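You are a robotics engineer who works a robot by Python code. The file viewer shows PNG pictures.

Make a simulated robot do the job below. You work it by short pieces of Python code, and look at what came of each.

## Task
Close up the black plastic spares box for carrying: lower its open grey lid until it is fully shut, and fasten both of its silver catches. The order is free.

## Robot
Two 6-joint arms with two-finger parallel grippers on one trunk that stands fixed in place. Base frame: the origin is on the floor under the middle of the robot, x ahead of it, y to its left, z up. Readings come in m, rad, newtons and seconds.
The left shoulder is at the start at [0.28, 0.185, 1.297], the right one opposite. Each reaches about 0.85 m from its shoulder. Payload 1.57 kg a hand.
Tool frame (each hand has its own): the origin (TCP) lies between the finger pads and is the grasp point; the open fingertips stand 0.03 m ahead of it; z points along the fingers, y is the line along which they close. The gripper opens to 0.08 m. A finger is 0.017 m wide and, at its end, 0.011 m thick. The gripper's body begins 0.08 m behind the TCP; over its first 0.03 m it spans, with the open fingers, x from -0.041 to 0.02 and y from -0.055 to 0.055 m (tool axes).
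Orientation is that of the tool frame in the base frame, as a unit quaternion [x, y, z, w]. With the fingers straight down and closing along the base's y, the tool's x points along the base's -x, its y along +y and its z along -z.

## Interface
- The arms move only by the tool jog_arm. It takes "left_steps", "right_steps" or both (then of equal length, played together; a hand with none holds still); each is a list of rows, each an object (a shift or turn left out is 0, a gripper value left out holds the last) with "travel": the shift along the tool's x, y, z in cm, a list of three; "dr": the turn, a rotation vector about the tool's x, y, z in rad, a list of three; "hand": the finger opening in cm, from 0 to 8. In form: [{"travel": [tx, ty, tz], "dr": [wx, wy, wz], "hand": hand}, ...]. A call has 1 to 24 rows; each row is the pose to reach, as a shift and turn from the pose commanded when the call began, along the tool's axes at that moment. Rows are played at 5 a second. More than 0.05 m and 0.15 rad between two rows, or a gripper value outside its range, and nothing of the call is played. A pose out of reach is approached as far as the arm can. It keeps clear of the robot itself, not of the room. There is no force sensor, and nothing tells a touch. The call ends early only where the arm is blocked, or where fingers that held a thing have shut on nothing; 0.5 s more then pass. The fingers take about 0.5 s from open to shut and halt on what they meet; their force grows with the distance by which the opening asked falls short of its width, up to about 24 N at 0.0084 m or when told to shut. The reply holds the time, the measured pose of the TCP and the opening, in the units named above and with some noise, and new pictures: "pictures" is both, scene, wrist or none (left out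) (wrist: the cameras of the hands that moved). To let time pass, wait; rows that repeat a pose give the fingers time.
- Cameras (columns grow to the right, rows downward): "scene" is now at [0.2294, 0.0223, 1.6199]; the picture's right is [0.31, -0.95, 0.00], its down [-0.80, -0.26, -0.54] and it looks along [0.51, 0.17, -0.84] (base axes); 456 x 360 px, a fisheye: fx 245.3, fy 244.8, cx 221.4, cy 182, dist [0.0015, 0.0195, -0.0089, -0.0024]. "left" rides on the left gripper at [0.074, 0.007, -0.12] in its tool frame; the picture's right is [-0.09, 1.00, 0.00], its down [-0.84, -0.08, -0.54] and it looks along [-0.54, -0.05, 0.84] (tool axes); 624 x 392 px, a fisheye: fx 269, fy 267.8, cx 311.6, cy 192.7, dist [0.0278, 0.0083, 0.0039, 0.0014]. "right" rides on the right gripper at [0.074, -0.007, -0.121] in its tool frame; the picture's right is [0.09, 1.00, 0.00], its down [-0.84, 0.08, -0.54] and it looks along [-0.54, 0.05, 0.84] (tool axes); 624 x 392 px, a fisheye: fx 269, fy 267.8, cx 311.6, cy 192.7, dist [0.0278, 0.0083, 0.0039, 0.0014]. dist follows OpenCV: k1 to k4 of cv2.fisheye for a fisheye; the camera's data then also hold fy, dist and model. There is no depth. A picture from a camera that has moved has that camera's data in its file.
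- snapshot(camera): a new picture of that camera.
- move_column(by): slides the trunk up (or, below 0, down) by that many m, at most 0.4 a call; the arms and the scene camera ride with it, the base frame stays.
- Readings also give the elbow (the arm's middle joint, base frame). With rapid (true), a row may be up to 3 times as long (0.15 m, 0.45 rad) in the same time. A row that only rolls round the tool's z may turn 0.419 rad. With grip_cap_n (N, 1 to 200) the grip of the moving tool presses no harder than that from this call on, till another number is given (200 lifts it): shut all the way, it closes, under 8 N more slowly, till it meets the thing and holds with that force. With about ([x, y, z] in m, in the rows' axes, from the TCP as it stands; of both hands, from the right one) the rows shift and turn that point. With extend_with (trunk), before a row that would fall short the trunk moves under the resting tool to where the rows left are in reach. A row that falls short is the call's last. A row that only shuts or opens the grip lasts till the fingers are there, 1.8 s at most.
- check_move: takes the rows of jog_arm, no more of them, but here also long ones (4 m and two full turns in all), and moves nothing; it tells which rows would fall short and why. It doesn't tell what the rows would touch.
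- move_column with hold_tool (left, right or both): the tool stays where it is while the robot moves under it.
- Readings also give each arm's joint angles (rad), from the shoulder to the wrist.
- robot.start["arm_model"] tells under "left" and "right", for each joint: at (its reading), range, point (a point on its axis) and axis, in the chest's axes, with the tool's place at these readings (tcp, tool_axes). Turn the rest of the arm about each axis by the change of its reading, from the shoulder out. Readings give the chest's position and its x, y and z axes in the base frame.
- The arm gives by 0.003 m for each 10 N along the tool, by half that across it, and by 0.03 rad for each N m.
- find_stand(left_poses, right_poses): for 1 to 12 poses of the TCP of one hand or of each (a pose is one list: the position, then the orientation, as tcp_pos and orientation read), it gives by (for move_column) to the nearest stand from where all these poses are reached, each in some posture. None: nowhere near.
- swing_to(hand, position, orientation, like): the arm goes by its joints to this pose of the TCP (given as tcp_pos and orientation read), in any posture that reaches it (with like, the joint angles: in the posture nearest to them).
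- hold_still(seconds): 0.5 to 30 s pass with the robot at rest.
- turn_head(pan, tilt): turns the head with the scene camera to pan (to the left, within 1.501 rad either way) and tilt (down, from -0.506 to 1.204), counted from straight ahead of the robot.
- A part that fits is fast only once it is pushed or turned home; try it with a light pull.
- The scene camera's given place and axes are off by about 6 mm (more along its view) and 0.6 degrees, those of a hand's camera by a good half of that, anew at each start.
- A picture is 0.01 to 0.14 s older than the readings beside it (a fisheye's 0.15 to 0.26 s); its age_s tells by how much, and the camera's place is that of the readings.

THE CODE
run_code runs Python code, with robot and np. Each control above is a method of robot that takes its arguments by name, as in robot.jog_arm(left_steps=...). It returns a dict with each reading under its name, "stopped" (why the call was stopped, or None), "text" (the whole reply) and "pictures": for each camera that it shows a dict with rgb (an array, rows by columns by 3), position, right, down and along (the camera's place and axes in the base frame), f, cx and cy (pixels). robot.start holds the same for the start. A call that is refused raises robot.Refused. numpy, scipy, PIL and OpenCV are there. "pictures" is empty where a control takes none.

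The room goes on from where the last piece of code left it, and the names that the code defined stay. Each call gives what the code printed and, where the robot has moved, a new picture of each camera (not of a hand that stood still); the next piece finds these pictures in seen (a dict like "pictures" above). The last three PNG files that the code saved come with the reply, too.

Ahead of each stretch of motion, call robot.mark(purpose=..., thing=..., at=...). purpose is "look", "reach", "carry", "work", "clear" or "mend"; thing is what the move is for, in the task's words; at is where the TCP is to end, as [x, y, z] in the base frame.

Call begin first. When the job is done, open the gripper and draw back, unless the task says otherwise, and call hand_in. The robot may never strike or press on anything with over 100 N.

Request:
begin()

```text
The code runs in /workdir/runs/start0.
clock: 0.0
left_tcp_pos: [0.5831, 0.2395, 1.4435]
left_orientation: [0.0, 1.0, 0.0, 0.0]
left_opening: 0.0797
left_joint angles: [0.18, -0.052, 0.0, 1.602, 0.0, 1.593, -0.18]
left_elbow: [0.2982, 0.1865, 1.627]
right_tcp_pos: [0.5662, -0.225, 1.4573]
right_orientation: [0.0, 1.0, 0.0, 0.0]
right_opening: 0.08
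right_joint angles: [0.138, -0.106, 0.0, 1.611, 0.0, 1.637, -0.14]
right_elbow: [0.2792, -0.184, 1.6298]
trunk travel left (down, up): [-0.892, 0.098]
chest position: [0.2819, 0.0001, 1.2979]
chest axes: [[1.0, 0.0004, -0.0001], [-0.0004, 1.0, 0.0], [0.0001, 0.0, 1.0]]
head pan, tilt: [0.311, 1.0]
at 0 s; pictures: scene, right, left
```

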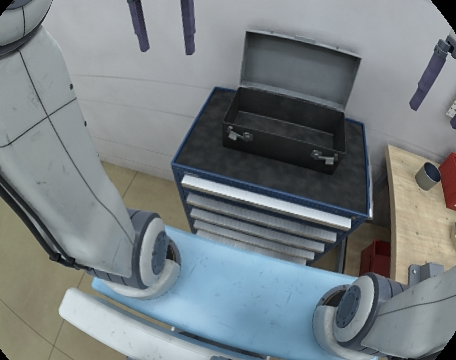

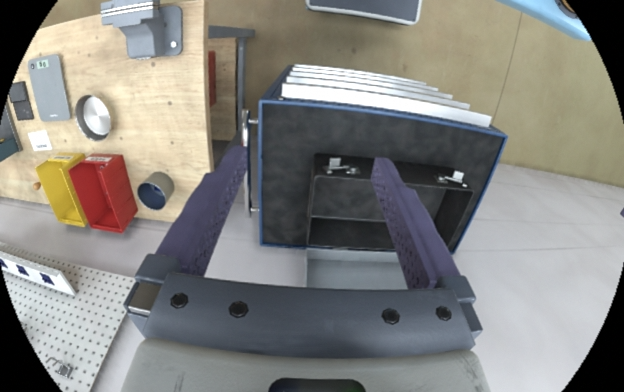

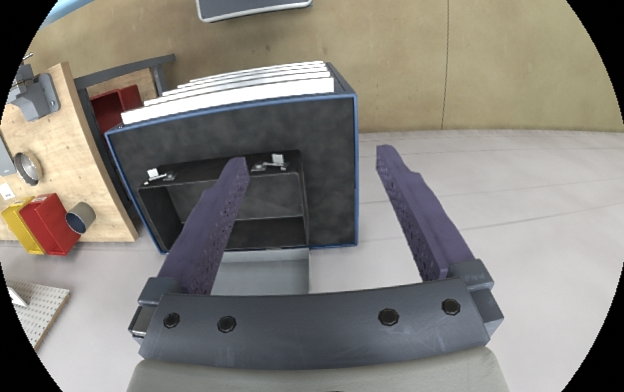

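```python
import cv2, json
from PIL import Image
S=robot.start
print({k:v for k,v in S.items() if k not in('pictures',)})
for k,p in S['pictures'].items():
    print(k,{a:b for a,b in p.items() if a!='rgb'})
def crop(p,box,s,name):
    im=Image.fromarray(p['rgb']).crop(box)
    im=im.resize((im.width*s,im.height*s),Image.BICUBIC); im.save(name)
P0=S['pictures']
crop(P0['scene'],(200,15,380,195),6,'a.png')
crop(P0['right'],(290,130,500,300),5,'b.png')
crop(P0['left'],(120,130,330,300),5,'c.png')
```

```text
{'stopped': None, 'text': 'clock: 0.0\nleft_tcp_pos: [0.5831, 0.2395, 1.4435]\nleft_orientation: [0.0, 1.0, 0.0, 0.0]\nleft_opening: 0.0797\nleft_joint angles: [0.18, -0.052, 0.0, 1.602, 0.0, 1.593, -0.18]\nleft_elbow: [0.2982, 0.1865, 1.627]\nright_tcp_pos: [0.5662, -0.225, 1.4573]\nright_orientation: [0.0, 1.0, 0.0, 0.0]\nright_opening: 0.08\nright_joint angles: [0.138, -0.106, 0.0, 1.611, 0.0, 1.637, -0.14]\nright_elbow: [0.2792, -0.184, 1.6298]\ntrunk travel left (down, up): [-0.892, 0.098]\nchest position: [0.2819, 0.0001, 1.2979]\nchest axes: [[1.0, 0.0004, -0.0001], [-0.0004, 1.0, 0.0], [0.0001, 0.0, 1.0]]\nhead pan, tilt: [0.311, 1.0]', 'clock': 0.0, 'left_tcp_pos': [0.5831, 0.2395, 1.4435], 'left_orientation': [0.0, 1.0, 0.0, 0.0], 'left_opening': 0.0797, 'left_joint angles': [0.18, -0.052, 0.0, 1.602, 0.0, 1.593, -0.18], 'left_elbow': [0.2982, 0.1865, 1.627], 'right_tcp_pos': [0.5662, -0.225, 1.4573], 'right_orientation': [0.0, 1.0, 0.0, 0.0], 'right_opening': 0.08, 'right_joint angles': [0.138, -0.106, 0.0, 1.611, 0.0, 1.637, -0.14], 'right_elbow': [0.2792, -0.184, 1.6298], 'trunk travel left (down, up)': [-0.892, 0.098], 'chest position': [0.2819, 0.0001, 1.2979], 'chest axes': [[1.0, 0.0004, -0.0001], [-0.0004, 1.0, 0.0], [0.0001, 0.0, 1.0]], 'head pan, tilt':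 [0.311, 1.0], 'arm_model': {'left': {'at': [0.17977, -0.05323, 0.0, 1.60169, 0.0, 1.59296, -0.17925], 'range': [[-1.95477, 1.95477], [-0.31416, 2.70526], [0.0, 0.0], [0.03491, 2.56563], [-2.86234, 2.86234], [-2.00713, 2.00713], [-3.00197, 3.00197]], 'point': [[-0.0001, 0.185, -0.0999], [-0.0001, 0.185, 0.0001], [-0.0053, 0.1841, 0.0986], [0.0176, 0.1882, 0.3301], [0.1085, 0.2047, 0.3677], [0.3034, 0.2402, 0.3721], [0.3034, 0.2402, 0.3021]], 'axis': [[-0.0001, 0.0, 1.0], [-0.1788, 0.9839, 0.0], [0.0, 0.0, 0.0], [-0.1788, 0.9839, 0.0], [-0.9836, -0.1787, -0.0224], [-0.1788, 0.9839, 0.0], [-0.0002, 0.0, 1.0]], 'slides': [False, False, False, False, False, False, False], 'tcp': [0.3035, 0.2402, 0.1471], 'tool_axes': [[-1.0, -0.0005, -0.0002], [-0.0005, 1.0, 0.0], [0.0002, 0.0, -1.0]]}, 'right': {'at': [0.1384, -0.10681, 0.0, 1.61094, 0.0, 1.63729, -0.13893], 'range': [[-1.95477, 1.95477], [-0.31416, 2.70526], [0.0, 0.0], [0.03491, 2.56563], [-2.86234, 2.86234], [-2.00713, 2.00713], [-3.00197, 3.00197]], 'point': [[-0.0001, -0.185, -0.0999], [-0.0001, -0.185, 0.0001], [-0.0105, -0.1836, 0.0981], [0.0001, -0.185, 0.3306], [0.0899, -0.1975, 0.3723], [0.2857, -0.2248, 0.3855], [0.2858, -0.2248, 0.3155]], 'axis': [[0.0001, 0.0, -1.0], [0.138, 0.9904, 0.0], [0.0, 0.0, 0.0], [0.138, 0.9904, 0.0], [0.9882, -0.1377, 0.0667], [0.138, 0.9904, -0.0001], [0.0002, -0.0001, -1.0]], 'slides': [False, False, False, False, False, False, False], 'tcp': [0.2858, -0.2249, 0.1605], 'tool_axes': [[-1.0, -0.0005, -0.0002], [-0.0005, 1.0, -0.0001], [0.0002, -0.0001, -1.0]]}}}
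scene {'position': array([0.2294, 0.0223, 1.6199]), 'right': array([ 0.3057, -0.9521,  0.    ]), 'down': array([-0.8015, -0.2574, -0.5397]), 'along': array([ 0.5139,  0.165 , -0.8419]), 'f': 245.3, 'cx': 221.4, 'cy': 182.0, 'fy': 244.8, 'dist': array([ 0.0015,  0.0195, -0.0089, -0.0024]), 'model': 'fisheye', 'age_s': 0.184}
right {'position': array([ 0.491 , -0.231 ,  1.5781]), 'right': array([-9.420e-02,  9.956e-01, -2.000e-04]), 'down': array([0.8374, 0.0794, 0.5409]), 'along': array([ 0.5384,  0.0508, -0.8411]), 'f': 269.0, 'cx': 311.6, 'cy': 192.7, 'fy': 267.8, 'dist': array([0.0278, 0.0083, 0.0039, 0.0014]), 'model': 'fisheye', 'age_s': 0.187}
left {'position': array([0.5108, 0.248 , 1.5655]), 'right': array([9.100e-02, 9.958e-01, 4.000e-04]), 'down': array([ 0.8373, -0.0767,  0.5413]), 'along': array([ 0.539 , -0.0489, -0.8408]), 'f': 269.0, 'cx': 311.6, 'cy': 192.7, 'fy': 267.8, 'dist': array([0.0278, 0.0083, 0.0039, 0.0014]), 'model': 'fisheye', 'age_s': 0.166}
at 0 s; pictures: a.png, b.png, c.png
```

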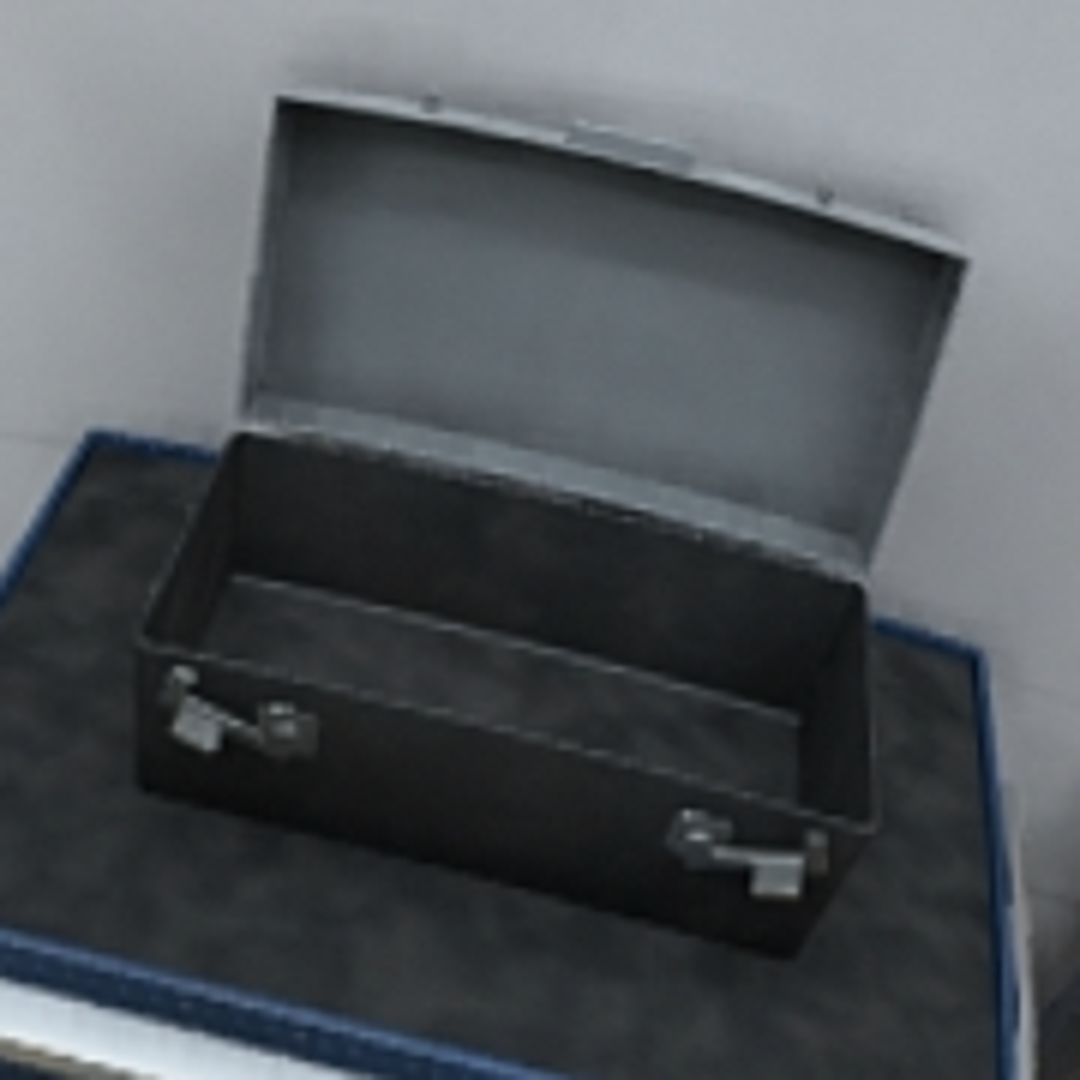

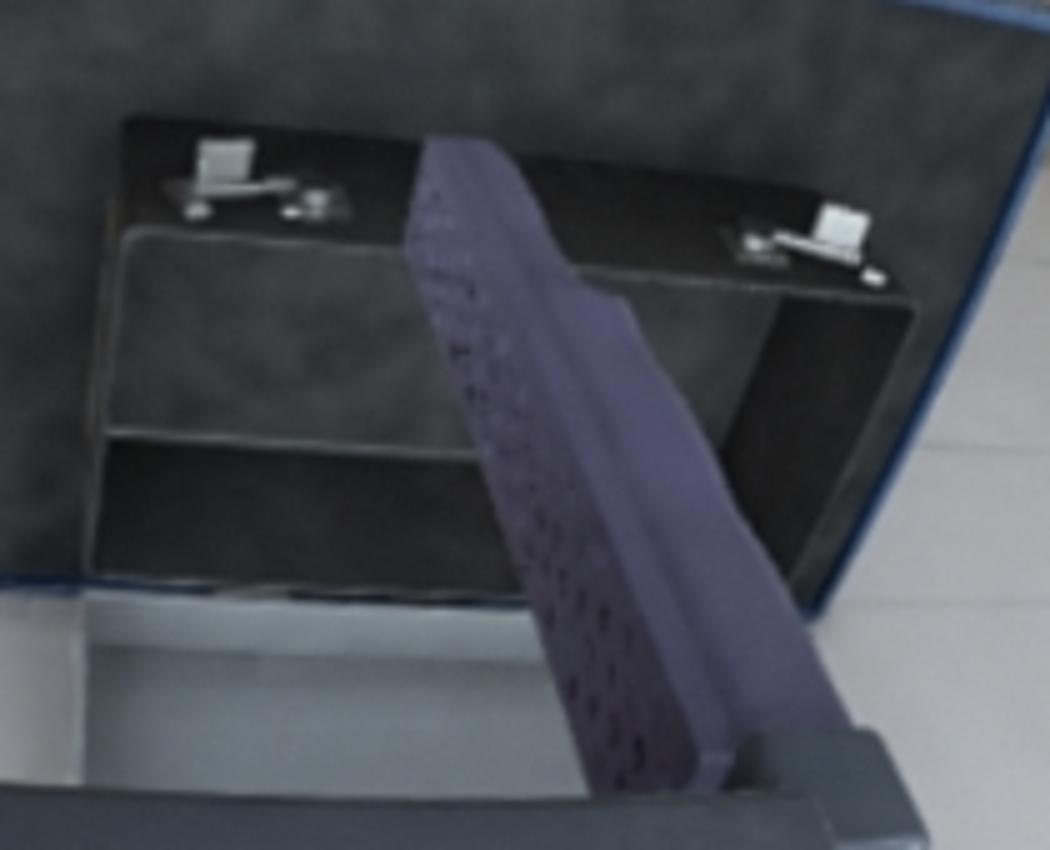

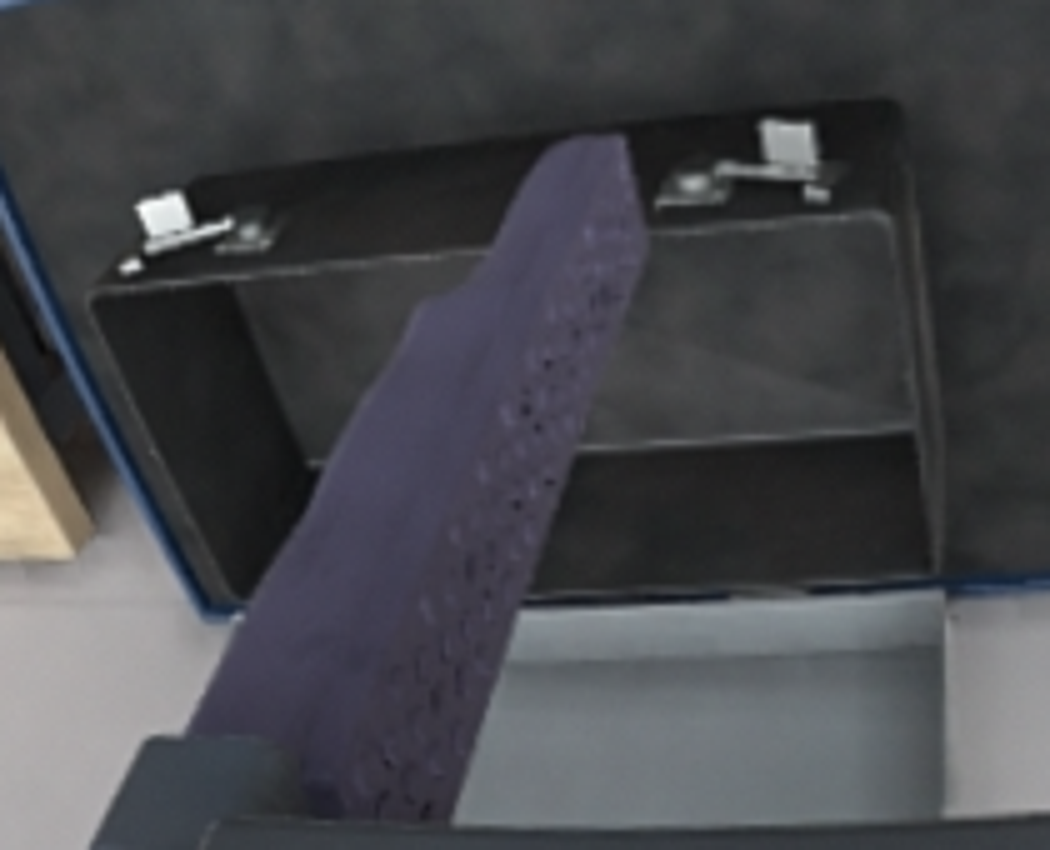

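```python
from scipy.spatial.transform import Rotation as R
def ray(p,u,v):
    K=np.array([[p['f'],0,p['cx']],[0,p['fy'],p['cy']],[0,0,1.]])
    xd=(u-p['cx'])/p['f']; yd=(v-p['cy'])/p['fy']
    td=np.hypot(xd,yd); k=p['dist']; t=td
    for i in range(20):
        f=t*(1+k[0]*t**2+k[1]*t**4+k[2]*t**6+k[3]*t**8)-td
        t-=f/(1+3*k[0]*t**2+5*k[1]*t**4+7*k[2]*t**6+9*k[3]*t**8)
    s=np.sin(t)/max(td,1e-9)
    d=xd*s*np.array(p['right'])+yd*s*np.array(p['down'])+np.cos(t)*np.array(p['along'])
    return np.array(p['position']),d/np.linalg.norm(d)
def proj(p,X):
    d=np.array(X)-np.array(p['position'])
    x,y,z=d@np.array(p['right']),d@np.array(p['down']),d@np.array(p['along'])
    r=np.hypot(x,y); t=np.arctan2(r,z); k=p['dist']
    td=t*(1+k[0]*t**2+k[1]*t**4+k[2]*t**6+k[3]*t**8)
    return np.array([p['cx']+p['f']*td*x/r,p['cy']+p['fy']*td*y/r]).T
def tri(obs):
    A=np.zeros((3,3));b=np.zeros(3)
    for p,u,v in obs:
        o,d=ray(p,u,v); M=np.eye(3)-np.outer(d,d); A+=M;b+=M@o
    X=np.linalg.solve(A,b)
    return X,[np.round(proj(p,X)-[u,v],1) for p,u,v in obs]
def onplane(p,u,v,ax,val):
    o,d=ray(p,u,v); return o+d*(val-o[ax])/d[ax]
def uv(box,s,x,y): return (box[0]+(x+.5)/s-.5, box[1]+(y+.5)/s-.5)
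sc=lambda x,y:(P0['scene'],*uv((200,15),6,x,y))
rr=lambda x,y:(P0['right'],*uv((290,130),5,x,y))
ll=lambda x,y:(P0['left'],*uv((120,130),5,x,y))
pts={
'FL top':[sc(138,642),rr(918,300),ll(893,210)],
'FR top':[sc(875,830),rr(122,230),ll(88,292)],
'BL top':[sc(238,430),ll(942,580)],
'BR top':[sc(866,580),rr(86,580)],
'FL bot':[sc(138,790),ll(900,100)],
'FR bot':[sc(795,958),rr(125,117),ll(195,178)],
'L tab':[sc(197,728),rr(843,228),ll(789,142)],
'R tab':[sc(777,878),rr(225,160),ll(164,213)],
'L piv':[sc(282,722),rr(757,241),ll(690,183)],
'R piv':[sc(692,833),rr(315,200),ll(248,231)],
'L tip':[sc(183,678),rr(875,275),ll(817,193)],
'R tip':[sc(817,842),rr(197,211),ll(130,266)],
'cab FL':[(P0['scene'],171,163),(P0['right'],508,136),(P0['left'],357,94)],
}
for k,o in pts.items():
    X,e=tri(o); print(k,np.round(X,4),e)
```

```text
FL top [0.7671 0.1943 1.0831] [array([-1. ,  1.5]), array([0.4, 2. ]), array([-1.5,  0.4])]
FR top [ 0.767  -0.2006  1.0867] [array([-1.5,  1.3]), array([-0.3,  1.8]), array([-1.5,  0.5])]
BL top [0.978  0.1951 1.0834] [array([-0.5,  0.5]), array([-0.6,  0.9])]
BR top [ 0.9472 -0.1976  1.1103] [array([0.3, 1.1]), array([0.8, 1.4])]
FL bot [0.7701 0.1938 0.9662] [array([-0.6,  0.3]), array([-0.7,  0.7])]
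FR bot [ 0.7654 -0.1985  0.972 ] [array([-1.5,  1. ]), array([-0.3,  1.2]), array([-1.4,  0.6])]
L tab [0.7447 0.153  1.0555] [array([-0.5,  1. ]), array([0.3, 1.3]), array([-0.8,  0.1])]
R tab [ 0.7432 -0.1579  1.0583] [array([-1.1,  0.9]), array([-0.2,  1.5]), array([-1.2,  0.1])]
L piv [0.7582 0.1086 1.0579] [array([0.1, 1.7]), array([1. , 2.2]), array([-0.4,  0. ])]
R piv [ 0.7593 -0.1133  1.0564] [array([-0.1,  1.1]), array([0.6, 1.4]), array([-0.4,  0.1])]
L tip [0.7574 0.1652 1.0777] [array([-0.5,  0.8]), array([0.1, 1.5]), array([-0.8, -0.4])]
R tip [ 0.7565 -0.1709  1.0811] [array([-1.3,  0.3]), array([-0.8,  1.1]), array([-1.1, -0.4])]
cab FL [0.641  0.3343 0.9737] [array([-0.8,  0.7]), array([0.1, 0.9]), array([-1.1,  0.3])]
at 0 s; pictures: none, as the robot has not moved
```

```python
def snap(cam,n=6):
    ps=[]
    for i in range(n):
        r=robot.snapshot(camera=cam); ps.append(r['pictures'][cam])
    p=dict(ps[-1]); p['rgb']=np.mean([q['rgb'].astype(float) for q in ps],0).round().astype(np.uint8)
    for k in('position','right','down','along'): p[k]=np.mean([q[k] for q in ps],0)
    return p,r
A={}
for c in('scene','left','right'):
    A[c],r=snap(c); print(c,A[c]['position'],A[c]['along'])
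print(r['text'])
def crop(p,box,s,name,g=1.0):
    a=(255*(p['rgb']/255.)**g).astype(np.uint8)
    im=Image.fromarray(a).crop(box)
    im=im.resize((im.width*s,im.height*s),Image.LANCZOS)
    if name: im.save(name)
    return im
ims=[crop(A['scene'],(220,118,260,148),14,None,.7),crop(A['scene'],(305,142,345,172),14,None,.7),
crop(A['left'],(248,147,298,177),11,None,.7),crop(A['right'],(315,150,365,180),11,None,.7),
crop(A['right'],(428,163,478,193),11,None,.7),crop(A['left'],(135,161,185,191),11,None,.7)]
W=Image.new('RGB',(1120,1080))
y=0
for i in range(0,6,2):
    W.paste(ims[i],(0,y));W.paste(ims[i+1],(560,y)); y+=ims[i].height
W.save('a.png')
crop(A['scene'],(0,0,456,360),3,'b.png',.8)
for n,o,y in[('lidL',sc(277,97),0.196),('lidR',sc(969,260),-0.2),('hL',sc(240,425),0.196),('hR',sc(868,578),-0.2),('pinL',sc(432,101),0.109),('pinR',sc(826,194),-0.113),('FL',sc(138,642),0.195),('FR',sc(875,830),-0.2)]:
    print(n,onplane(*o,1,y))
```

```text
scene [0.2294 0.0223 1.6199] [ 0.5139  0.165  -0.8419]
left [0.5108 0.248  1.5655] [ 0.539  -0.0489 -0.8408]
right [ 0.491  -0.231   1.5781] [ 0.5384  0.0508 -0.8411]
taken
lidL [1.04151563 0.196      1.28712076]
lidR [ 1.02165434 -0.2         1.29785126]
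hL [0.99538726 0.196      1.07795991]
hR [ 0.9622319  -0.2         1.10560186]
pinL [1.04983047 0.109      1.29764011]
pinR [ 1.02462508 -0.113       1.30860816]
FL [0.77960005 0.195      1.07840416]
FR [ 0.76005255 -0.2         1.10059414]
at 0 s; pictures: a.png, b.png
```

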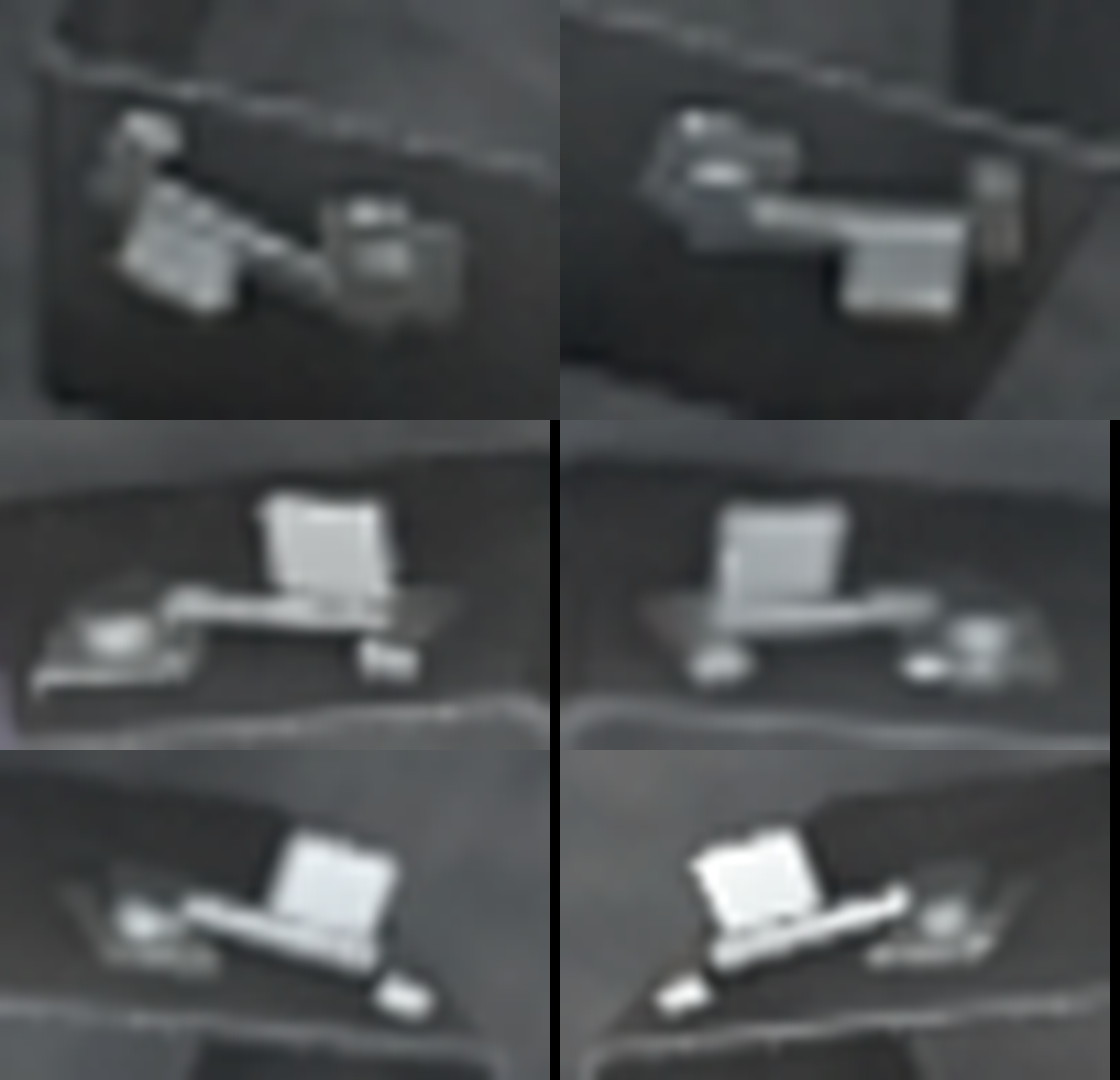

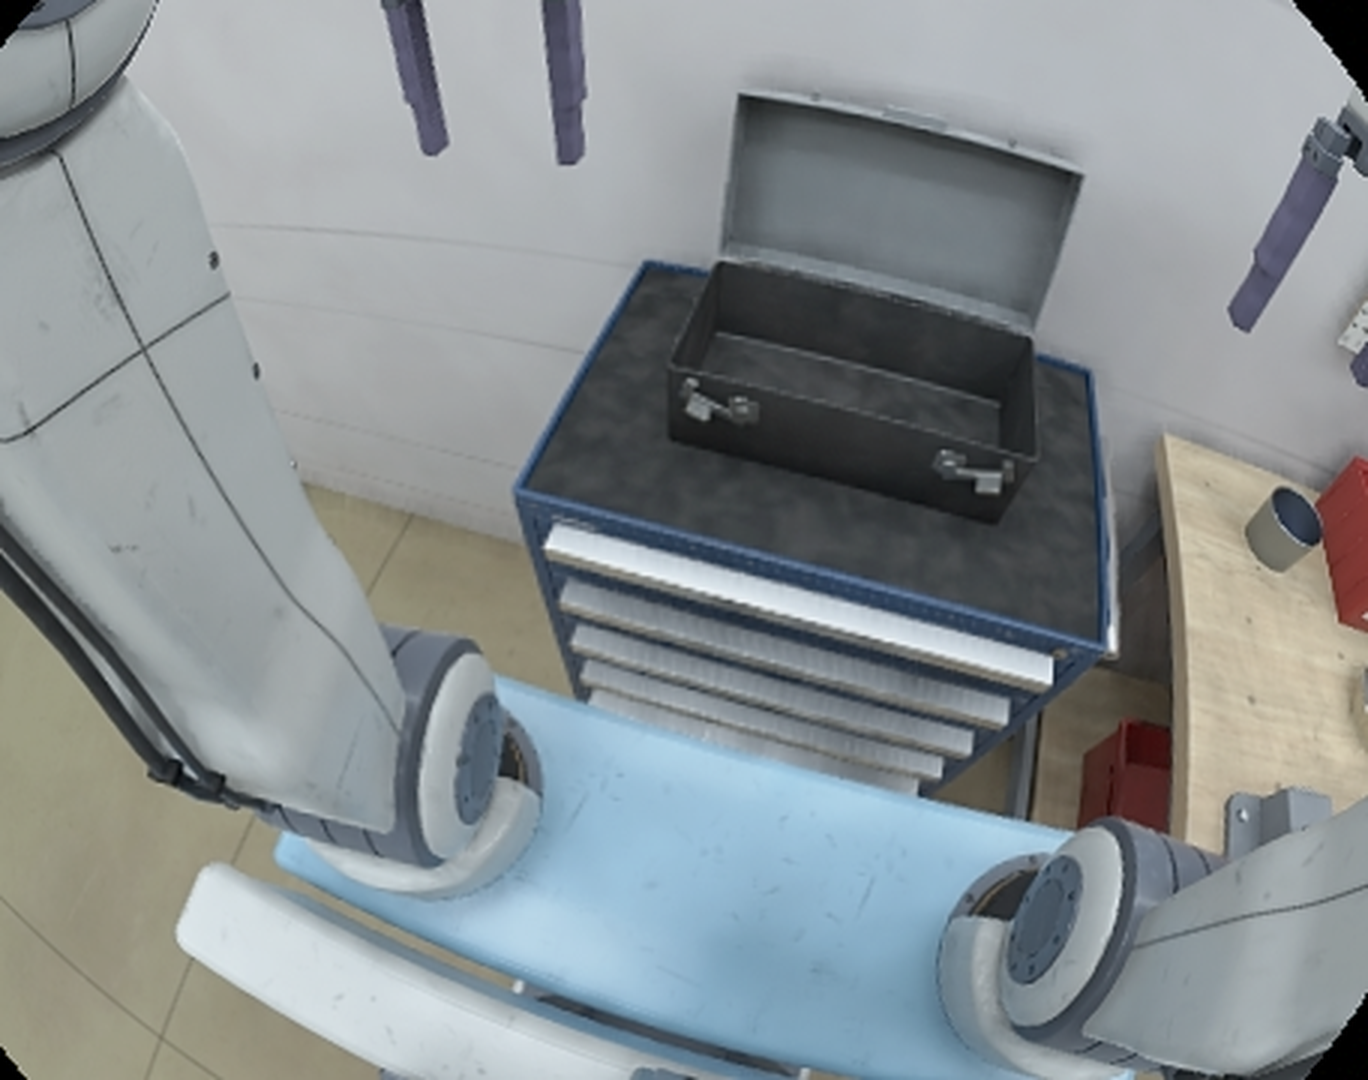

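```python
from scipy.optimize import least_squares
def adj(p,d):
    # d: 3 shift + 3 rot in camera axes
    M=np.array([p['right'],p['down'],p['along']]).T
    q=dict(p); q['position']=np.array(p['position'])+M@d[:3]
    M2=M@R.from_rotvec(d[3:]).as_matrix()
    q['right'],q['down'],q['along']=M2.T
    return q
names=['xf','yc','yaw','W','D','zb','zt','ang','py','pz','px']
x0=np.array([0.767,-0.003,0,0.395,0.2,0.968,1.085,1.85,0.111,1.057,-0.008])
def model(v):
    xf,yc,yaw,W,D,zb,zt,ang,py,pz,px=v
    Rz=R.from_euler('z',yaw).as_matrix()
    T=lambda x,y,z: Rz@np.array([x,y,0])+[xf,yc,z]
    m={'FL top':T(0,W/2,zt),'FR top':T(0,-W/2,zt),'BL top':T(D,W/2,zt),'BR top':T(D,-W/2,zt),'FL bot':T(0,W/2,zb),'FR bot':T(0,-W/2,zb),
       'L piv':T(px,py,pz),'R piv':T(px,-py,pz)}
    L=D+0.005
    m['lidL']=T(D+.003-L*np.cos(ang),W/2+.002,zt+L*np.sin(ang)); m['lidR']=T(D+.003-L*np.cos(ang),-W/2-.002,zt+L*np.sin(ang))
    return m
obs={k:v for k,v in pts.items() if k in model(x0)}
obs['lidL']=[sc(277,97)];obs['lidR']=[sc(969,260)]
cams=['scene','left','right']
def camname(p): return [c for c in cams if P0[c] is p][0]
def res(z):
    m=model(z[:11]); out=[]
    C={c:adj(P0[c],z[11+6*i:17+6*i]) for i,c in enumerate(cams)}
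    for k,o in obs.items():
        for p,u,v in o: out+=list((proj(C[camname(p)],m[k])-[u,v])/0.5)
    for i,c in enumerate(cams):
        s=1 if c=='scene' else .6
        out+=list(z[11+6*i:14+6*i]/(0.004*s))+list(z[14+6*i:17+6*i]/(0.007*s))
    return np.array(out)
sol=least_squares(res,np.r_[x0,np.zeros(18)])
cov=np.linalg.inv(sol.jac.T@sol.jac)
for n,a,s in zip(names,sol.x,np.sqrt(np.diag(cov))): print(n,round(a,4),round(s,4))
print(np.round(sol.x[11:].reshape(3,6),4),sol.cost)
CAL={c:sol.x[11+6*i:17+6*i] for i,c in enumerate(cams)}
print({k:np.round(v,4) for k,v in model(sol.x[:11]).items()})
crop(A['scene'],(262,22,346,62),13,'a.png',1.2)
AM=S['arm_model']
def fk(hand,q,chest=np.array([0.2819,0.0001,1.2979]),allp=False):
    m=AM[hand]; Rm=np.eye(3); t=np.zeros(3); P=[]
    for i in range(7):
        ax=np.array(m['axis'][i]); p=np.array(m['point'][i]); P.append(Rm@p+t+chest)
        if np.linalg.norm(ax)<.5: continue
        Ri=R.from_rotvec(ax/np.linalg.norm(ax)*(q[i]-m['at'][i])).as_matrix()
        t=t+Rm@(p-Ri@p); Rm=Rm@Ri
    pos=Rm@np.array(m['tcp'])+t+chest; M=Rm@np.array(m['tool_axes']).T
    return (pos,M,P) if allp else (pos,M)
def ik(hand,pos,M,q0,cz=1.2979):
    idx=[0,1,3,4,5,6]; rg=np.array(AM[hand]['range'])[idx]
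    ch=np.array([0.2805,0.0001,cz])
    def f(x):
        q=np.zeros(7);q[idx]=x; p,m=fk(hand,q,ch)
        return np.r_[p-pos,0.3*R.from_matrix(m@M.T).as_rotvec()]
    s=least_squares(f,np.clip(np.array(q0)[idx],rg[:,0]+1e-3,rg[:,1]-1e-3),bounds=(rg[:,0],rg[:,1]))
    q=np.zeros(7);q[idx]=s.x
    return q,np.linalg.norm(s.fun)
```

```text
xf 0.7678 0.0038
yc -0.0009 0.0022
yaw 0.0023 0.0034
W 0.3956 0.0036
D 0.2061 0.0023
zb 0.9628 0.0067
zt 1.0808 0.0055
ang 1.8382 0.0276
py 0.1114 0.0011
pz 1.0526 0.0055
px -0.0082 0.0012
[[ 0.0013  0.0029  0.0021 -0.0034 -0.0082  0.0007]
 [ 0.0003 -0.0003  0.0012  0.002   0.0008 -0.0011]
 [ 0.0004  0.0013 -0.002  -0.0015  0.      0.0035]] 18.12462123246796
{'FL top': array([0.7674, 0.197 , 1.0808]), 'FR top': array([ 0.7683, -0.1987,  1.0808]), 'BL top': array([0.9735, 0.1974, 1.0808]), 'BR top': array([ 0.9744, -0.1982,  1.0808]), 'FL bot': array([0.7674, 0.197 , 0.9628]), 'FR bot': array([ 0.7683, -0.1987,  0.9628]), 'L piv': array([0.7593, 0.1105, 1.0526]), 'R piv': array([ 0.7598, -0.1123,  1.0526]), 'lidL': array([1.0323, 0.1996, 1.2844]), 'lidR': array([ 1.0332, -0.2001,  1.2844])}
at 0 s; pictures: a.png
```

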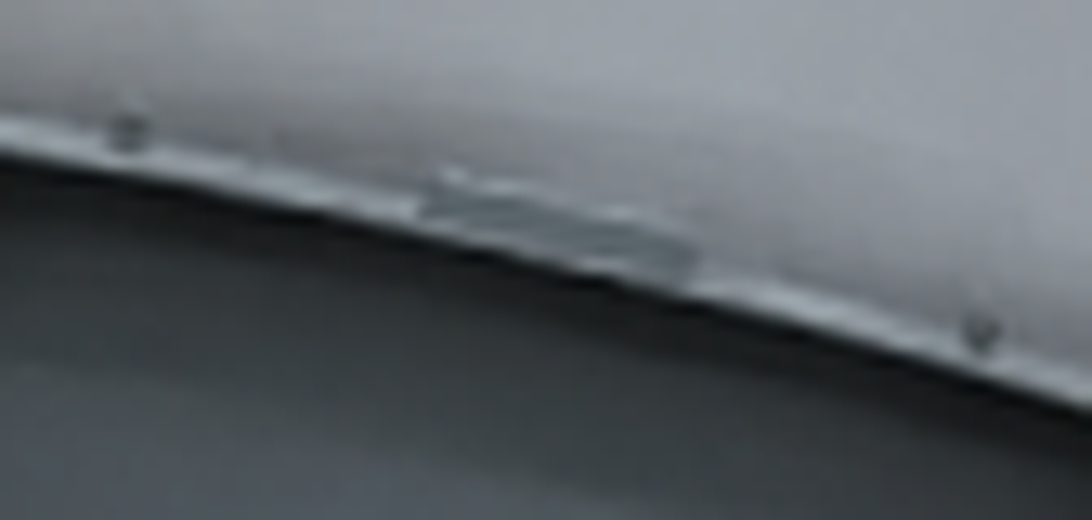

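```python
C0={c:adj(P0[c],CAL[c]) for c in cams}
print('wall',onplane(C0['left'],450,129,2,0),onplane(C0['left'],360,133,2,0),onplane(C0['scene'],138,171,2,0),onplane(C0['right'],510,165,2,0))
print('cab back',onplane(C0['left'],357,246,2,0.97),onplane(C0['scene'],215,87,2,0.97),'front',onplane(C0['left'],357,94,2,0.97))
H=np.array([0.977,0,1.081]); a=1.838
def lidax(a): return np.array([-np.cos(a),0,np.sin(a)]),np.array([np.sin(a),0,np.cos(a)])
er,en=lidax(a)
def onpl(p,u,v,X,n):
    o,d=ray(p,u,v); return o+d*((X-o)@n)/(d@n)
s2=lambda x,y:(C0['scene'],*uv((262,22),13,x,y))
for n,o in [('rim',s2(545,270)),('lip base',s2(550,255)),('lipbL',s2(420,220)),('lipbR',s2(688,288)),('top',s2(760,282)),('rim2',s2(750,325)),('pinL',s2(125,148)),('pinR',s2(978,348))]:
    X=onpl(*o,H+0.211*er,er); print(n,X.round(4),round((X-H)@en,4))
for n,o in [('liptop',s2(565,213)),('lip base',s2(550,255))]:
    X=onpl(*o,H+0.012*en,en); print(n,X.round(4),round((X-H)@er,4))
# lid inner depth from back wall inner face
for o in [(C0['left'],*uv((120,130),5,930,648)),(C0['left'],*uv((120,130),5,930,592))]:
    X=onpl(*o,H+0.004*er,er); print(X.round(4),round((X-H)@en,4))
def frame(pitch,yaw,camside):
    z=np.array([np.cos(pitch),0,-np.sin(pitch)]); x=np.array([0,camside,0.]); y=np.cross(z,x)
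    return R.from_euler('z',yaw).as_matrix()@np.array([x,y,z]).T
q0=S['right_joint angles']
for cz in(1.2979,1.39):
  for pit in(30,40,50,60,70):
    for side in(1,-1):
        M=frame(np.radians(pit),0,side)
        tip=np.array([1.04,-0.01,1.29])
        q,e=ik('right',tip-0.03*M[:,2],M,q0,cz); print(cz,pit,side,q.round(2),round(e,4))
```

```text
wall [1.09502259 1.10755112 0.        ] [1.09816269 0.49652931 0.        ] [1.09379952 1.05175462 0.        ] [1.10854188 1.38579629 0.        ]
cab back [1.09829066 0.33618942 0.97      ] [1.08679919 0.33485797 0.97      ] front [0.64000152 0.33781616 0.97      ]
rim [1.0045 0.0017 1.2922] -0.0292
lip base [1.0364e+00 4.0000e-04 1.2835e+00] 0.0038
lipbL [1.0474 0.0349 1.2805] 0.0152
lipbR [ 1.0382 -0.0359  1.283 ] 0.0057
top [ 1.0916 -0.0583  1.2684] 0.061
rim2 [ 0.9975 -0.0499  1.2942] -0.0365
pinL [1.0752 0.1166 1.2729] 0.0441
pinR [ 1.0793 -0.1187  1.2718] 0.0483
liptop [ 1.0472 -0.0014  1.292 ] 0.2221
lip base [1.0440e+00 2.0000e-04 1.2804e+00] 0.21
[1.0363 0.1852 1.0689] 0.0603
[0.9789 0.1915 1.0846] 0.0009
1.2979 30 1 [-0.31  0.9   0.    0.99  2.25 -0.35 -0.55] 0.0
1.2979 30 -1 [-0.31  0.9   0.    1.   -0.9   0.35 -0.55] 0.0
1.2979 40 1 [-0.3   1.01  0.    0.64 -0.37  0.67  2.06] 0.0
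1.2979 40 -1 [-0.3   1.01  0.    0.64 -0.37  0.67 -1.08] 0.0
1.2979 50 1 [-0.28  1.18  0.    0.23 -0.21  1.03  1.89] 0.0201
1.2979 50 -1 [-0.28  1.18  0.    0.23 -0.21  1.03 -1.25] 0.02
1.2979 60 1 [-0.27  1.16  0.    0.23 -0.14  1.15  1.85] 0.053
1.2979 60 -1 [-0.27  1.16  0.    0.23 -0.14  1.15 -1.29] 0.0528
1.2979 70 1 [-0.25  1.15  0.    0.23 -0.09  1.26  1.82] 0.0869
1.2979 70 -1 [-0.25  1.15  0.    0.23 -0.09  1.26 -1.32] 0.0867
1.39 30 1 [-0.31  1.01  0.    1.09  1.62 -0.27  0.11] 0.0
1.39 30 -1 [-0.31  1.01  0.    1.09 -1.52  0.27  0.11] 0.0
1.39 40 1 [-0.3   1.06  0.    0.85 -0.56  0.44  2.29] 0.0
1.39 40 -1 [-0.3   1.06  0.    0.85 -0.56  0.44 -0.85] 0.0
1.39 50 1 [-0.29  1.31  0.    0.23 -0.23  0.93  1.93] 0.0034
1.39 50 -1 [-0.29  1.31  0.    0.23 -0.23  0.93 -1.21] 0.0033
1.39 60 1 [-0.27  1.29  0.    0.23 -0.15  1.05  1.87] 0.0351
1.39 60 -1 [-0.27  1.29  0.    0.23 -0.15  1.05 -1.27] 0.0349
1.39 70 1 [-0.25  1.27  0.    0.23 -0.09  1.17  1.83] 0.0682
1.39 70 -1 [-0.25  1.27  0.    0.23 -0.09  1.17 -1.31] 0.0681
at 0 s; pictures: none, as the robot has not moved
```

```python
q=q0
print('lid')
for ang,pit in[(105,42),(95,47),(85,54),(75,60),(65,62),(55,55),(45,45),(35,35),(25,25),(15,15),(0,0)]:
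    er,en=lidax(np.radians(ang)); M=frame(np.radians(pit),0,-1)
    tip=H+0.217*er+0.02*en+[0,-0.01,0]
    q,e=ik('right',tip-0.03*M[:,2],M,q); print(ang,pit,q.round(2),round(e,4))
qend=q
for hand,sg,qq in(('right',-1,qend),('left',1,S['left_joint angles'])):
  for side in (1,-1):
    for yaw,pit in((25,0),(0,20),(20,15)):
        Pv=np.array([0.75,sg*0.111,1.053]); M0=frame(np.radians(pit),-sg*np.radians(yaw),sg*side)
        for seed in([0,1.2,0,2,0,-1.5,1.5],[0,1.2,0,2,0,-1.5,-1.5],[0,1.2,0,2,-2.5,1.5,0],[0,1.2,0,2,2.5,1.5,0]):
            q=seed;out=[]
            for th in(0,20,40,60,80):
                Rx=R.from_euler('x',sg*np.radians(th)).as_matrix(); M=Rx@M0
                tip=Pv+Rx@np.array([0,sg*0.045,0])
                q,e=ik(hand,tip-0.03*M[:,2],M,q); out.append((q.round(2),round(e,3)))
            if max(o[1] for o in out)<.003: print(hand,'out' if side==1 else 'in',yaw,pit,out[0][0],out[-1][0])
```

```text
lid
105 42 [-0.29  1.21  0.    0.23 -0.28  0.9  -1.2 ] 0.0036
95 47 [-0.3   1.01  0.    0.55 -0.27  0.87 -1.17] 0.0
85 54 [-0.31  0.92  0.    0.64 -0.22  0.98 -1.2 ] 0.0
75 60 [-0.32  0.84  0.    0.77 -0.18  1.04 -1.2 ] 0.0
65 62 [-0.33  0.7   0.    1.04 -0.19  0.94 -1.16] 0.0
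55 55 [-0.38  0.52  0.    1.47 -0.38  0.61 -0.94] 0.0
45 45 [-0.43  0.42  0.    1.83 -1.11  0.34 -0.17] 0.0
35 35 [-0.5   0.42  0.    2.1  -2.13  0.48  0.92] 0.0
25 25 [-0.56  0.54  0.    2.27 -2.45  0.86  1.34] 0.0
15 15 [-0.62  0.76  0.    2.33 -2.52  1.27  1.54] 0.0
0 0 [-0.66  1.17  0.    2.2  -2.47  1.75  1.71] 0.0
right out 25 0 [ 0.32  1.35  0.    2.18 -0.79 -1.85 -1.84] [-0.2   0.82  0.    2.52  0.11 -1.34 -2.93]
right out 25 0 [ 0.32  1.35  0.    2.18 -0.79 -1.85 -1.84] [-0.2   0.82  0.    2.52  0.11 -1.34 -2.93]
right out 0 20 [-0.13  1.07  0.    2.45  0.12 -1.59 -1.53] [-0.58  1.14  0.    2.25  0.93 -1.66 -2.78]
right out 0 20 [-0.13  1.07  0.    2.45  0.12 -1.59 -1.53] [-0.58  1.14  0.    2.25  0.93 -1.66 -2.78]
right out 20 15 [ 0.23  1.14  0.    2.36 -0.56 -1.61 -1.76] [-0.45  0.86  0.    2.43  0.64 -1.31 -2.96]
right out 20 15 [ 0.23  1.14  0.    2.36 -0.56 -1.61 -1.76] [-0.45  0.86  0.    2.43  0.64 -1.31 -2.96]
right in 25 0 [ 0.32  1.35  0.    2.18 -0.79 -1.85  1.3 ] [-0.2   0.82  0.    2.52  0.11 -1.33  0.22]
right in 25 0 [ 0.32  1.35  0.    2.18 -0.79 -1.85  1.3 ] [-0.2   0.82  0.    2.52  0.11 -1.33  0.22]
right in 0 20 [-0.12  1.07  0.    2.45  0.12 -1.59  1.62] [-0.58  1.14  0.    2.25  0.93 -1.66  0.36]
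right in 0 20 [-0.12  1.07  0.    2.45  0.12 -1.59  1.62] [-0.58  1.14  0.    2.25  0.93 -1.66  0.36]
right in 20 15 [ 0.23  1.14  0.    2.36 -0.56 -1.61  1.38] [-0.45  0.86  0.    2.43  0.64 -1.31  0.18]
right in 20 15 [ 0.23  1.14  0.    2.36 -0.56 -1.61  1.38] [-0.45  0.86  0.    2.43  0.64 -1.31  0.18]
left out 25 0 [ 0.32  1.35  0.    2.18 -0.79 -1.85 -1.84] [-0.2   0.82  0.    2.52  0.11 -1.33 -2.93]
left out 25 0 [ 0.32  1.35  0.    2.18 -0.79 -1.85 -1.84] [-0.2   0.82  0.    2.52  0.11 -1.33 -2.93]
left out 0 20 [-0.13  1.07  0.    2.45  0.12 -1.59 -1.52] [-0.58  1.14  0.    2.25  0.93 -1.66 -2.78]
left out 0 20 [-0.13  1.07  0.    2.45  0.12 -1.59 -1.52] [-0.58  1.14  0.    2.25  0.93 -1.66 -2.78]
left out 20 15 [ 0.23  1.14  0.    2.36 -0.56 -1.61 -1.76] [-0.46  0.86  0.    2.43  0.64 -1.31 -2.96]
left out 20 15 [ 0.23  1.14  0.    2.36 -0.56 -1.61 -1.76] [-0.46  0.86  0.    2.43  0.64 -1.31 -2.96]
left in 25 0 [ 0.32  1.35  0.    2.18 -0.79 -1.85  1.3 ] [-0.2   0.82  0.    2.52  0.11 -1.33  0.22]
left in 25 0 [ 0.32  1.35  0.    2.18 -0.79 -1.85  1.3 ] [-0.2   0.82  0.    2.52  0.11 -1.33  0.22]
left in 0 20 [-0.13  1.07  0.    2.45  0.12 -1.59  1.62] [-0.58  1.14  0.    2.25  0.93 -1.66  0.36]
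left in 0 20 [-0.13  1.07  0.    2.45  0.12 -1.59  1.62] [-0.58  1.14  0.    2.25  0.93 -1.66  0.36]
left in 20 15 [ 0.23  1.14  0.    2.36 -0.55 -1.61  1.38] [-0.46  0.86  0.    2.43  0.64 -1.31  0.18]
left in 20 15 [ 0.23  1.14  0.    2.36 -0.55 -1.61  1.38] [-0.46  0.86  0.    2.43  0.64 -1.31  0.18]
at 0 s; pictures: none, as the robot has not moved
```

```python
def frame2(pitch,gam,side):
    # finger faces stay parallel to base y; fingers lean by gam toward +y
    z0=np.array([np.cos(pitch),0,-np.sin(pitch)]); x0=np.array([0,side,0.]); y=np.cross(z0,x0)
    z=np.cos(gam)*z0+np.sin(gam)*np.array([0,1.,0]); x=np.cross(y,z)
    return np.array([x,y,z]).T
def lidframe(tip,pitch):
    psi=np.arctan2(tip[1]+0.185,tip[0]-0.2805)
    return frame2(pitch,np.arctan(np.tan(psi)*np.cos(pitch)),1)
Mdown=R.from_quat([0,1,0,0]).as_matrix()
CMD={h:(np.array(S[h+'_tcp_pos']),Mdown.copy()) for h in('left','right')}
def rows(h,path):
    p0,M0=CMD[h]; out=[]
    for w in path:
        r={'travel':[float(v) for v in 100*M0.T@(w[0]-p0)],'dr':[float(v) for v in R.from_matrix(M0.T@w[1]).as_rotvec()]}
        if len(w)>2 and w[2] is not None: r['hand']=float(w[2])
        out.append(r)
    return out
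def steps(h,path):
    pp=[CMD[h]]+list(path)
    return max(np.linalg.norm(a[0]-b[0]) for a,b in zip(pp,pp[1:])),max(R.from_matrix(a[1].T@b[1]).magnitude() for a,b in zip(pp,pp[1:]))
def ease(n,a=0.2):
    t=(np.arange(n)+.5)/n; v=np.minimum(1,np.minimum(t,1-t)/a); s=np.cumsum(v); return s/s[-1]
def go(left=None,right=None,check=False,**kw):
    a={}
    if left is not None: a['left_steps']=rows('left',left)
    if right is not None: a['right_steps']=rows('right',right)
    if check: return robot.check_move(**a)['text']
    r=robot.jog_arm(**a,**kw)
    global LAST; LAST=r
    for h,pth in(('left',left),('right',right)):
        if pth is not None:
            CMD[h]=(np.array(pth[-1][0]),pth[-1][1])
            Mm=R.from_quat(r[h+'_orientation']).as_matrix()
            print(h,'pos',r[h+'_tcp_pos'],'err mm',(1000*(np.array(r[h+'_tcp_pos'])-CMD[h][0])).round(1),'rot err',R.from_matrix(Mm@CMD[h][1].T).as_rotvec().round(3),'open',r[h+'_opening'],'q',r[h+'_joint angles'])
    print('stopped',r['stopped'],'clock',r['clock'],'chest',r['chest position'])
    return r
tipR=np.array([0.965,-0.032,1.345]); MR=lidframe(tipR,np.radians(42)); pR=tipR-0.03*MR[:,2]
qR,e=ik('right',pR,MR,[-.2,.8,0,.8,0,.8,1.6]); print(qR.round(2),e)
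ML=frame2(np.radians(8),np.radians(-30),-1); tipL=np.array([0.75,0.155,1.055])-0.065*ML[:,2]; pL=tipL-0.03*ML[:,2]
qL,e=ik('left',pL,ML,[.3,1.3,0,2.2,-.8,-1.8,1.3]); print(qL.round(2),e,pL)
n=24
ss=ease(n,0.15)
dR=R.from_matrix(Mdown.T@MR).as_rotvec()
pathR=[(CMD['right'][0]+(pR-CMD['right'][0])*s+[0,0,0.03*np.sin(np.pi*s)],Mdown@R.from_rotvec(dR*s).as_matrix(),8-5*s) for s in ss]
qL0,_=ik('left',*CMD['left'],S['left_joint angles'])
pathL=[]
for s in ss:
    q=qL0+(qL-qL0)*s; u=np.clip((s-0.5)/0.5,0,1); q[4]=qL[4]*u**1.5
    p,M,Pj=fk('left',q,np.array([0.2805,0.0001,1.2979]),True); pathL.append((p,M,8-5*s)); print(round(s,2),(p+.03*M[:,2]).round(3),M[:,2].round(2))
print(steps('right',pathR),steps('left',pathL))
print(go(pathL,pathR,check=True))
```

```text
[-0.22  0.61  0.    1.19  0.    0.49  1.72] 5.634194088030856e-15
[ 0.59  1.23  0.    2.33 -1.1  -1.64  1.26] 8.998192486865097e-09 [0.66852826 0.2025     1.06645011]
0.01 [0.588 0.241 1.409] [ 0.01  0.   -1.  ]
0.03 [0.604 0.247 1.397] [ 0.03  0.01 -1.  ]
0.06 [0.628 0.257 1.376] [ 0.07  0.01 -1.  ]
0.11 [0.66  0.271 1.346] [ 0.13  0.03 -0.99]
0.16 [0.689 0.286 1.315] [ 0.19  0.05 -0.98]
0.21 [0.714 0.301 1.285] [ 0.24  0.06 -0.97]
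0.26 [0.735 0.317 1.255] [ 0.29  0.09 -0.95]
0.3 [0.753 0.333 1.225] [ 0.35  0.11 -0.93]
0.35 [0.767 0.348 1.196] [ 0.4   0.13 -0.91]
0.4 [0.778 0.362 1.169] [ 0.44  0.16 -0.88]
0.45 [0.785 0.376 1.143] [ 0.49  0.18 -0.85]
0.5 [0.788 0.389 1.119] [ 0.53  0.21 -0.82]
0.55 [0.789 0.4   1.096] [ 0.57  0.24 -0.79]
0.6 [0.789 0.405 1.076] [ 0.62  0.24 -0.75]
0.65 [0.787 0.402 1.058] [ 0.67  0.22 -0.71]
0.7 [0.785 0.39  1.042] [ 0.72  0.18 -0.67]
0.74 [0.781 0.37  1.028] [ 0.78  0.1  -0.62]
0.79 [0.774 0.342 1.019] [ 0.82  0.   -0.57]
0.84 [0.763 0.307 1.016] [ 0.86 -0.12 -0.5 ]
0.89 [0.747 0.268 1.02 ] [ 0.88 -0.25 -0.41]
0.94 [0.726 0.23  1.033] [ 0.88 -0.37 -0.3 ]
0.97 [0.709 0.205 1.048] [ 0.87 -0.45 -0.21]
0.99 [0.698 0.192 1.059] [ 0.86 -0.49 -0.14]
1.0 [0.694 0.188 1.063] [ 0.86 -0.5  -0.12]
(np.float64(0.022373833010294143), 0.08217800881471486) (np.float64(0.04441732647602618), 0.2021254476740196)
every row is in reach
at 0 s; pictures: scene
```

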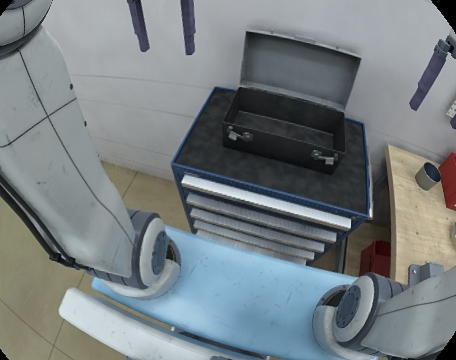

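```python
def apr(az,pit,roll):
    # roll 0: camera below/behind as at the start
    z=np.array([np.cos(pit),0,-np.sin(pit)]); y=np.array([0,1.,0]); x=np.cross(y,z)
    return R.from_euler('z',az).as_matrix()@np.array([x,y,z]).T@R.from_euler('z',roll).as_matrix()
def toapr(M):
    z=M[:,2]; az=np.arctan2(z[1],z[0]); pit=-np.arcsin(z[2]); D=apr(az,pit,0).T@M
    return az,pit,np.arctan2(D[1,0],D[0,0])
azL,pitL,rollL=toapr(ML); print(np.degrees([azL,pitL,rollL]))
pathL=[];q=qL0
for s in ss:
    p=CMD['left'][0]+(pL-CMD['left'][0])*s+np.array([0.04,0,0])*np.sin(np.pi*s)
    az0=np.arctan2(p[1]-0.185,p[0]-0.2805); u=np.clip((s-0.55)/0.45,0,1)**1.5
    az=az0*(1-u)+azL*u
    r0=np.arctan2(CMD['left'][0][1]-0.185,CMD['left'][0][0]-0.2805)
    M=apr(az,np.pi/2+(pitL-np.pi/2)*s,r0+(rollL-r0)*s)
    q,e=ik('left',p,M,q); pathL.append((p,M,8-5*s)); print(round(s,2),(p+.03*M[:,2]).round(3),q.round(2),round(e,4))
print(steps('left',pathL))
print(go(pathL,pathR,check=True))
```

```text
[-30.24322108   6.92254366 -94.01959087]
0.01 [0.585 0.239 1.411] [ 0.18 -0.06  0.    1.62 -0.    1.57 -0.17] 0.0
0.03 [0.59  0.239 1.403] [ 0.17 -0.07  0.    1.66 -0.    1.51 -0.13] 0.0
0.06 [0.599 0.238 1.391] [ 0.16 -0.09  0.    1.72 -0.    1.42 -0.07] 0.0
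0.11 [0.61  0.236 1.373] [ 0.15 -0.11  0.    1.81 -0.    1.28  0.02] 0.0
0.16 [0.622 0.235 1.355] [ 0.14 -0.12  0.    1.9  -0.    1.13  0.11] 0.0
0.21 [0.634 0.233 1.337] [ 0.13 -0.13  0.    1.99 -0.    0.99  0.2 ] 0.0
0.26 [0.644 0.231 1.319] [ 0.13 -0.14  0.    2.08 -0.    0.83  0.29] 0.0
0.3 [0.655 0.23  1.302] [ 0.12 -0.14  0.    2.16 -0.    0.67  0.38] 0.0
0.35 [0.664 0.228 1.284] [ 0.11 -0.13  0.    2.25 -0.    0.51  0.47] 0.0
0.4 [0.672 0.226 1.267] [ 0.1  -0.11  0.    2.33 -0.    0.33  0.56] 0.0
0.45 [0.679 0.225 1.25 ] [ 0.1  -0.07  0.    2.41 -0.    0.15  0.65] 0.0
0.5 [0.686 0.223 1.233] [ 0.09 -0.03  0.    2.49  0.01 -0.04  0.72] 0.0
0.55 [0.691 0.221 1.216] [ 0.09  0.04  0.    2.56  0.   -0.25  0.82] 0.0
0.6 [0.695 0.219 1.199] [ 0.1   0.13  0.    2.57 -0.07 -0.4   0.95] 0.0131
0.65 [0.698 0.216 1.182] [ 0.13  0.24  0.    2.57 -0.18 -0.57  1.08] 0.0261
0.7 [0.701 0.213 1.165] [ 0.19  0.38  0.    2.57 -0.29 -0.77  1.17] 0.0355
0.74 [0.702 0.209 1.149] [ 0.26  0.54  0.    2.57 -0.41 -1.01  1.21] 0.039
0.79 [0.702 0.205 1.132] [ 0.34  0.72  0.    2.57 -0.53 -1.27  1.2 ] 0.034
0.84 [0.701 0.201 1.116] [ 0.4   0.87  0.    2.57 -0.64 -1.46  1.18] 0.0207
0.89 [0.7   0.197 1.099] [ 0.46  0.99  0.    2.57 -0.75 -1.59  1.16] 0.0015
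0.94 [0.698 0.193 1.083] [ 0.52  1.1   0.    2.48 -0.91 -1.63  1.18] 0.0
0.97 [0.696 0.19  1.072] [ 0.56  1.18  0.    2.4  -1.02 -1.64  1.22] 0.0
0.99 [0.695 0.188 1.065] [ 0.58  1.22  0.    2.35 -1.08 -1.64  1.25] 0.0
1.0 [0.694 0.188 1.063] [ 0.59  1.23  0.    2.33 -1.1  -1.64  1.26] 0.0
(np.float64(0.02095815178764959), 0.12559864119116138)
left hand would fall short: row 14, 15, 16, 17, 18, 19, 20, 21, 22, 23, 24 (row 14: joint 3 at its end (1 is at the shoulder); short by 0.014 m and 0.087 rad; another posture of the arm reaches the last pose; with extend_with the robot looks for a place from which the rows are in reach)
at 0 s; pictures: scene
```

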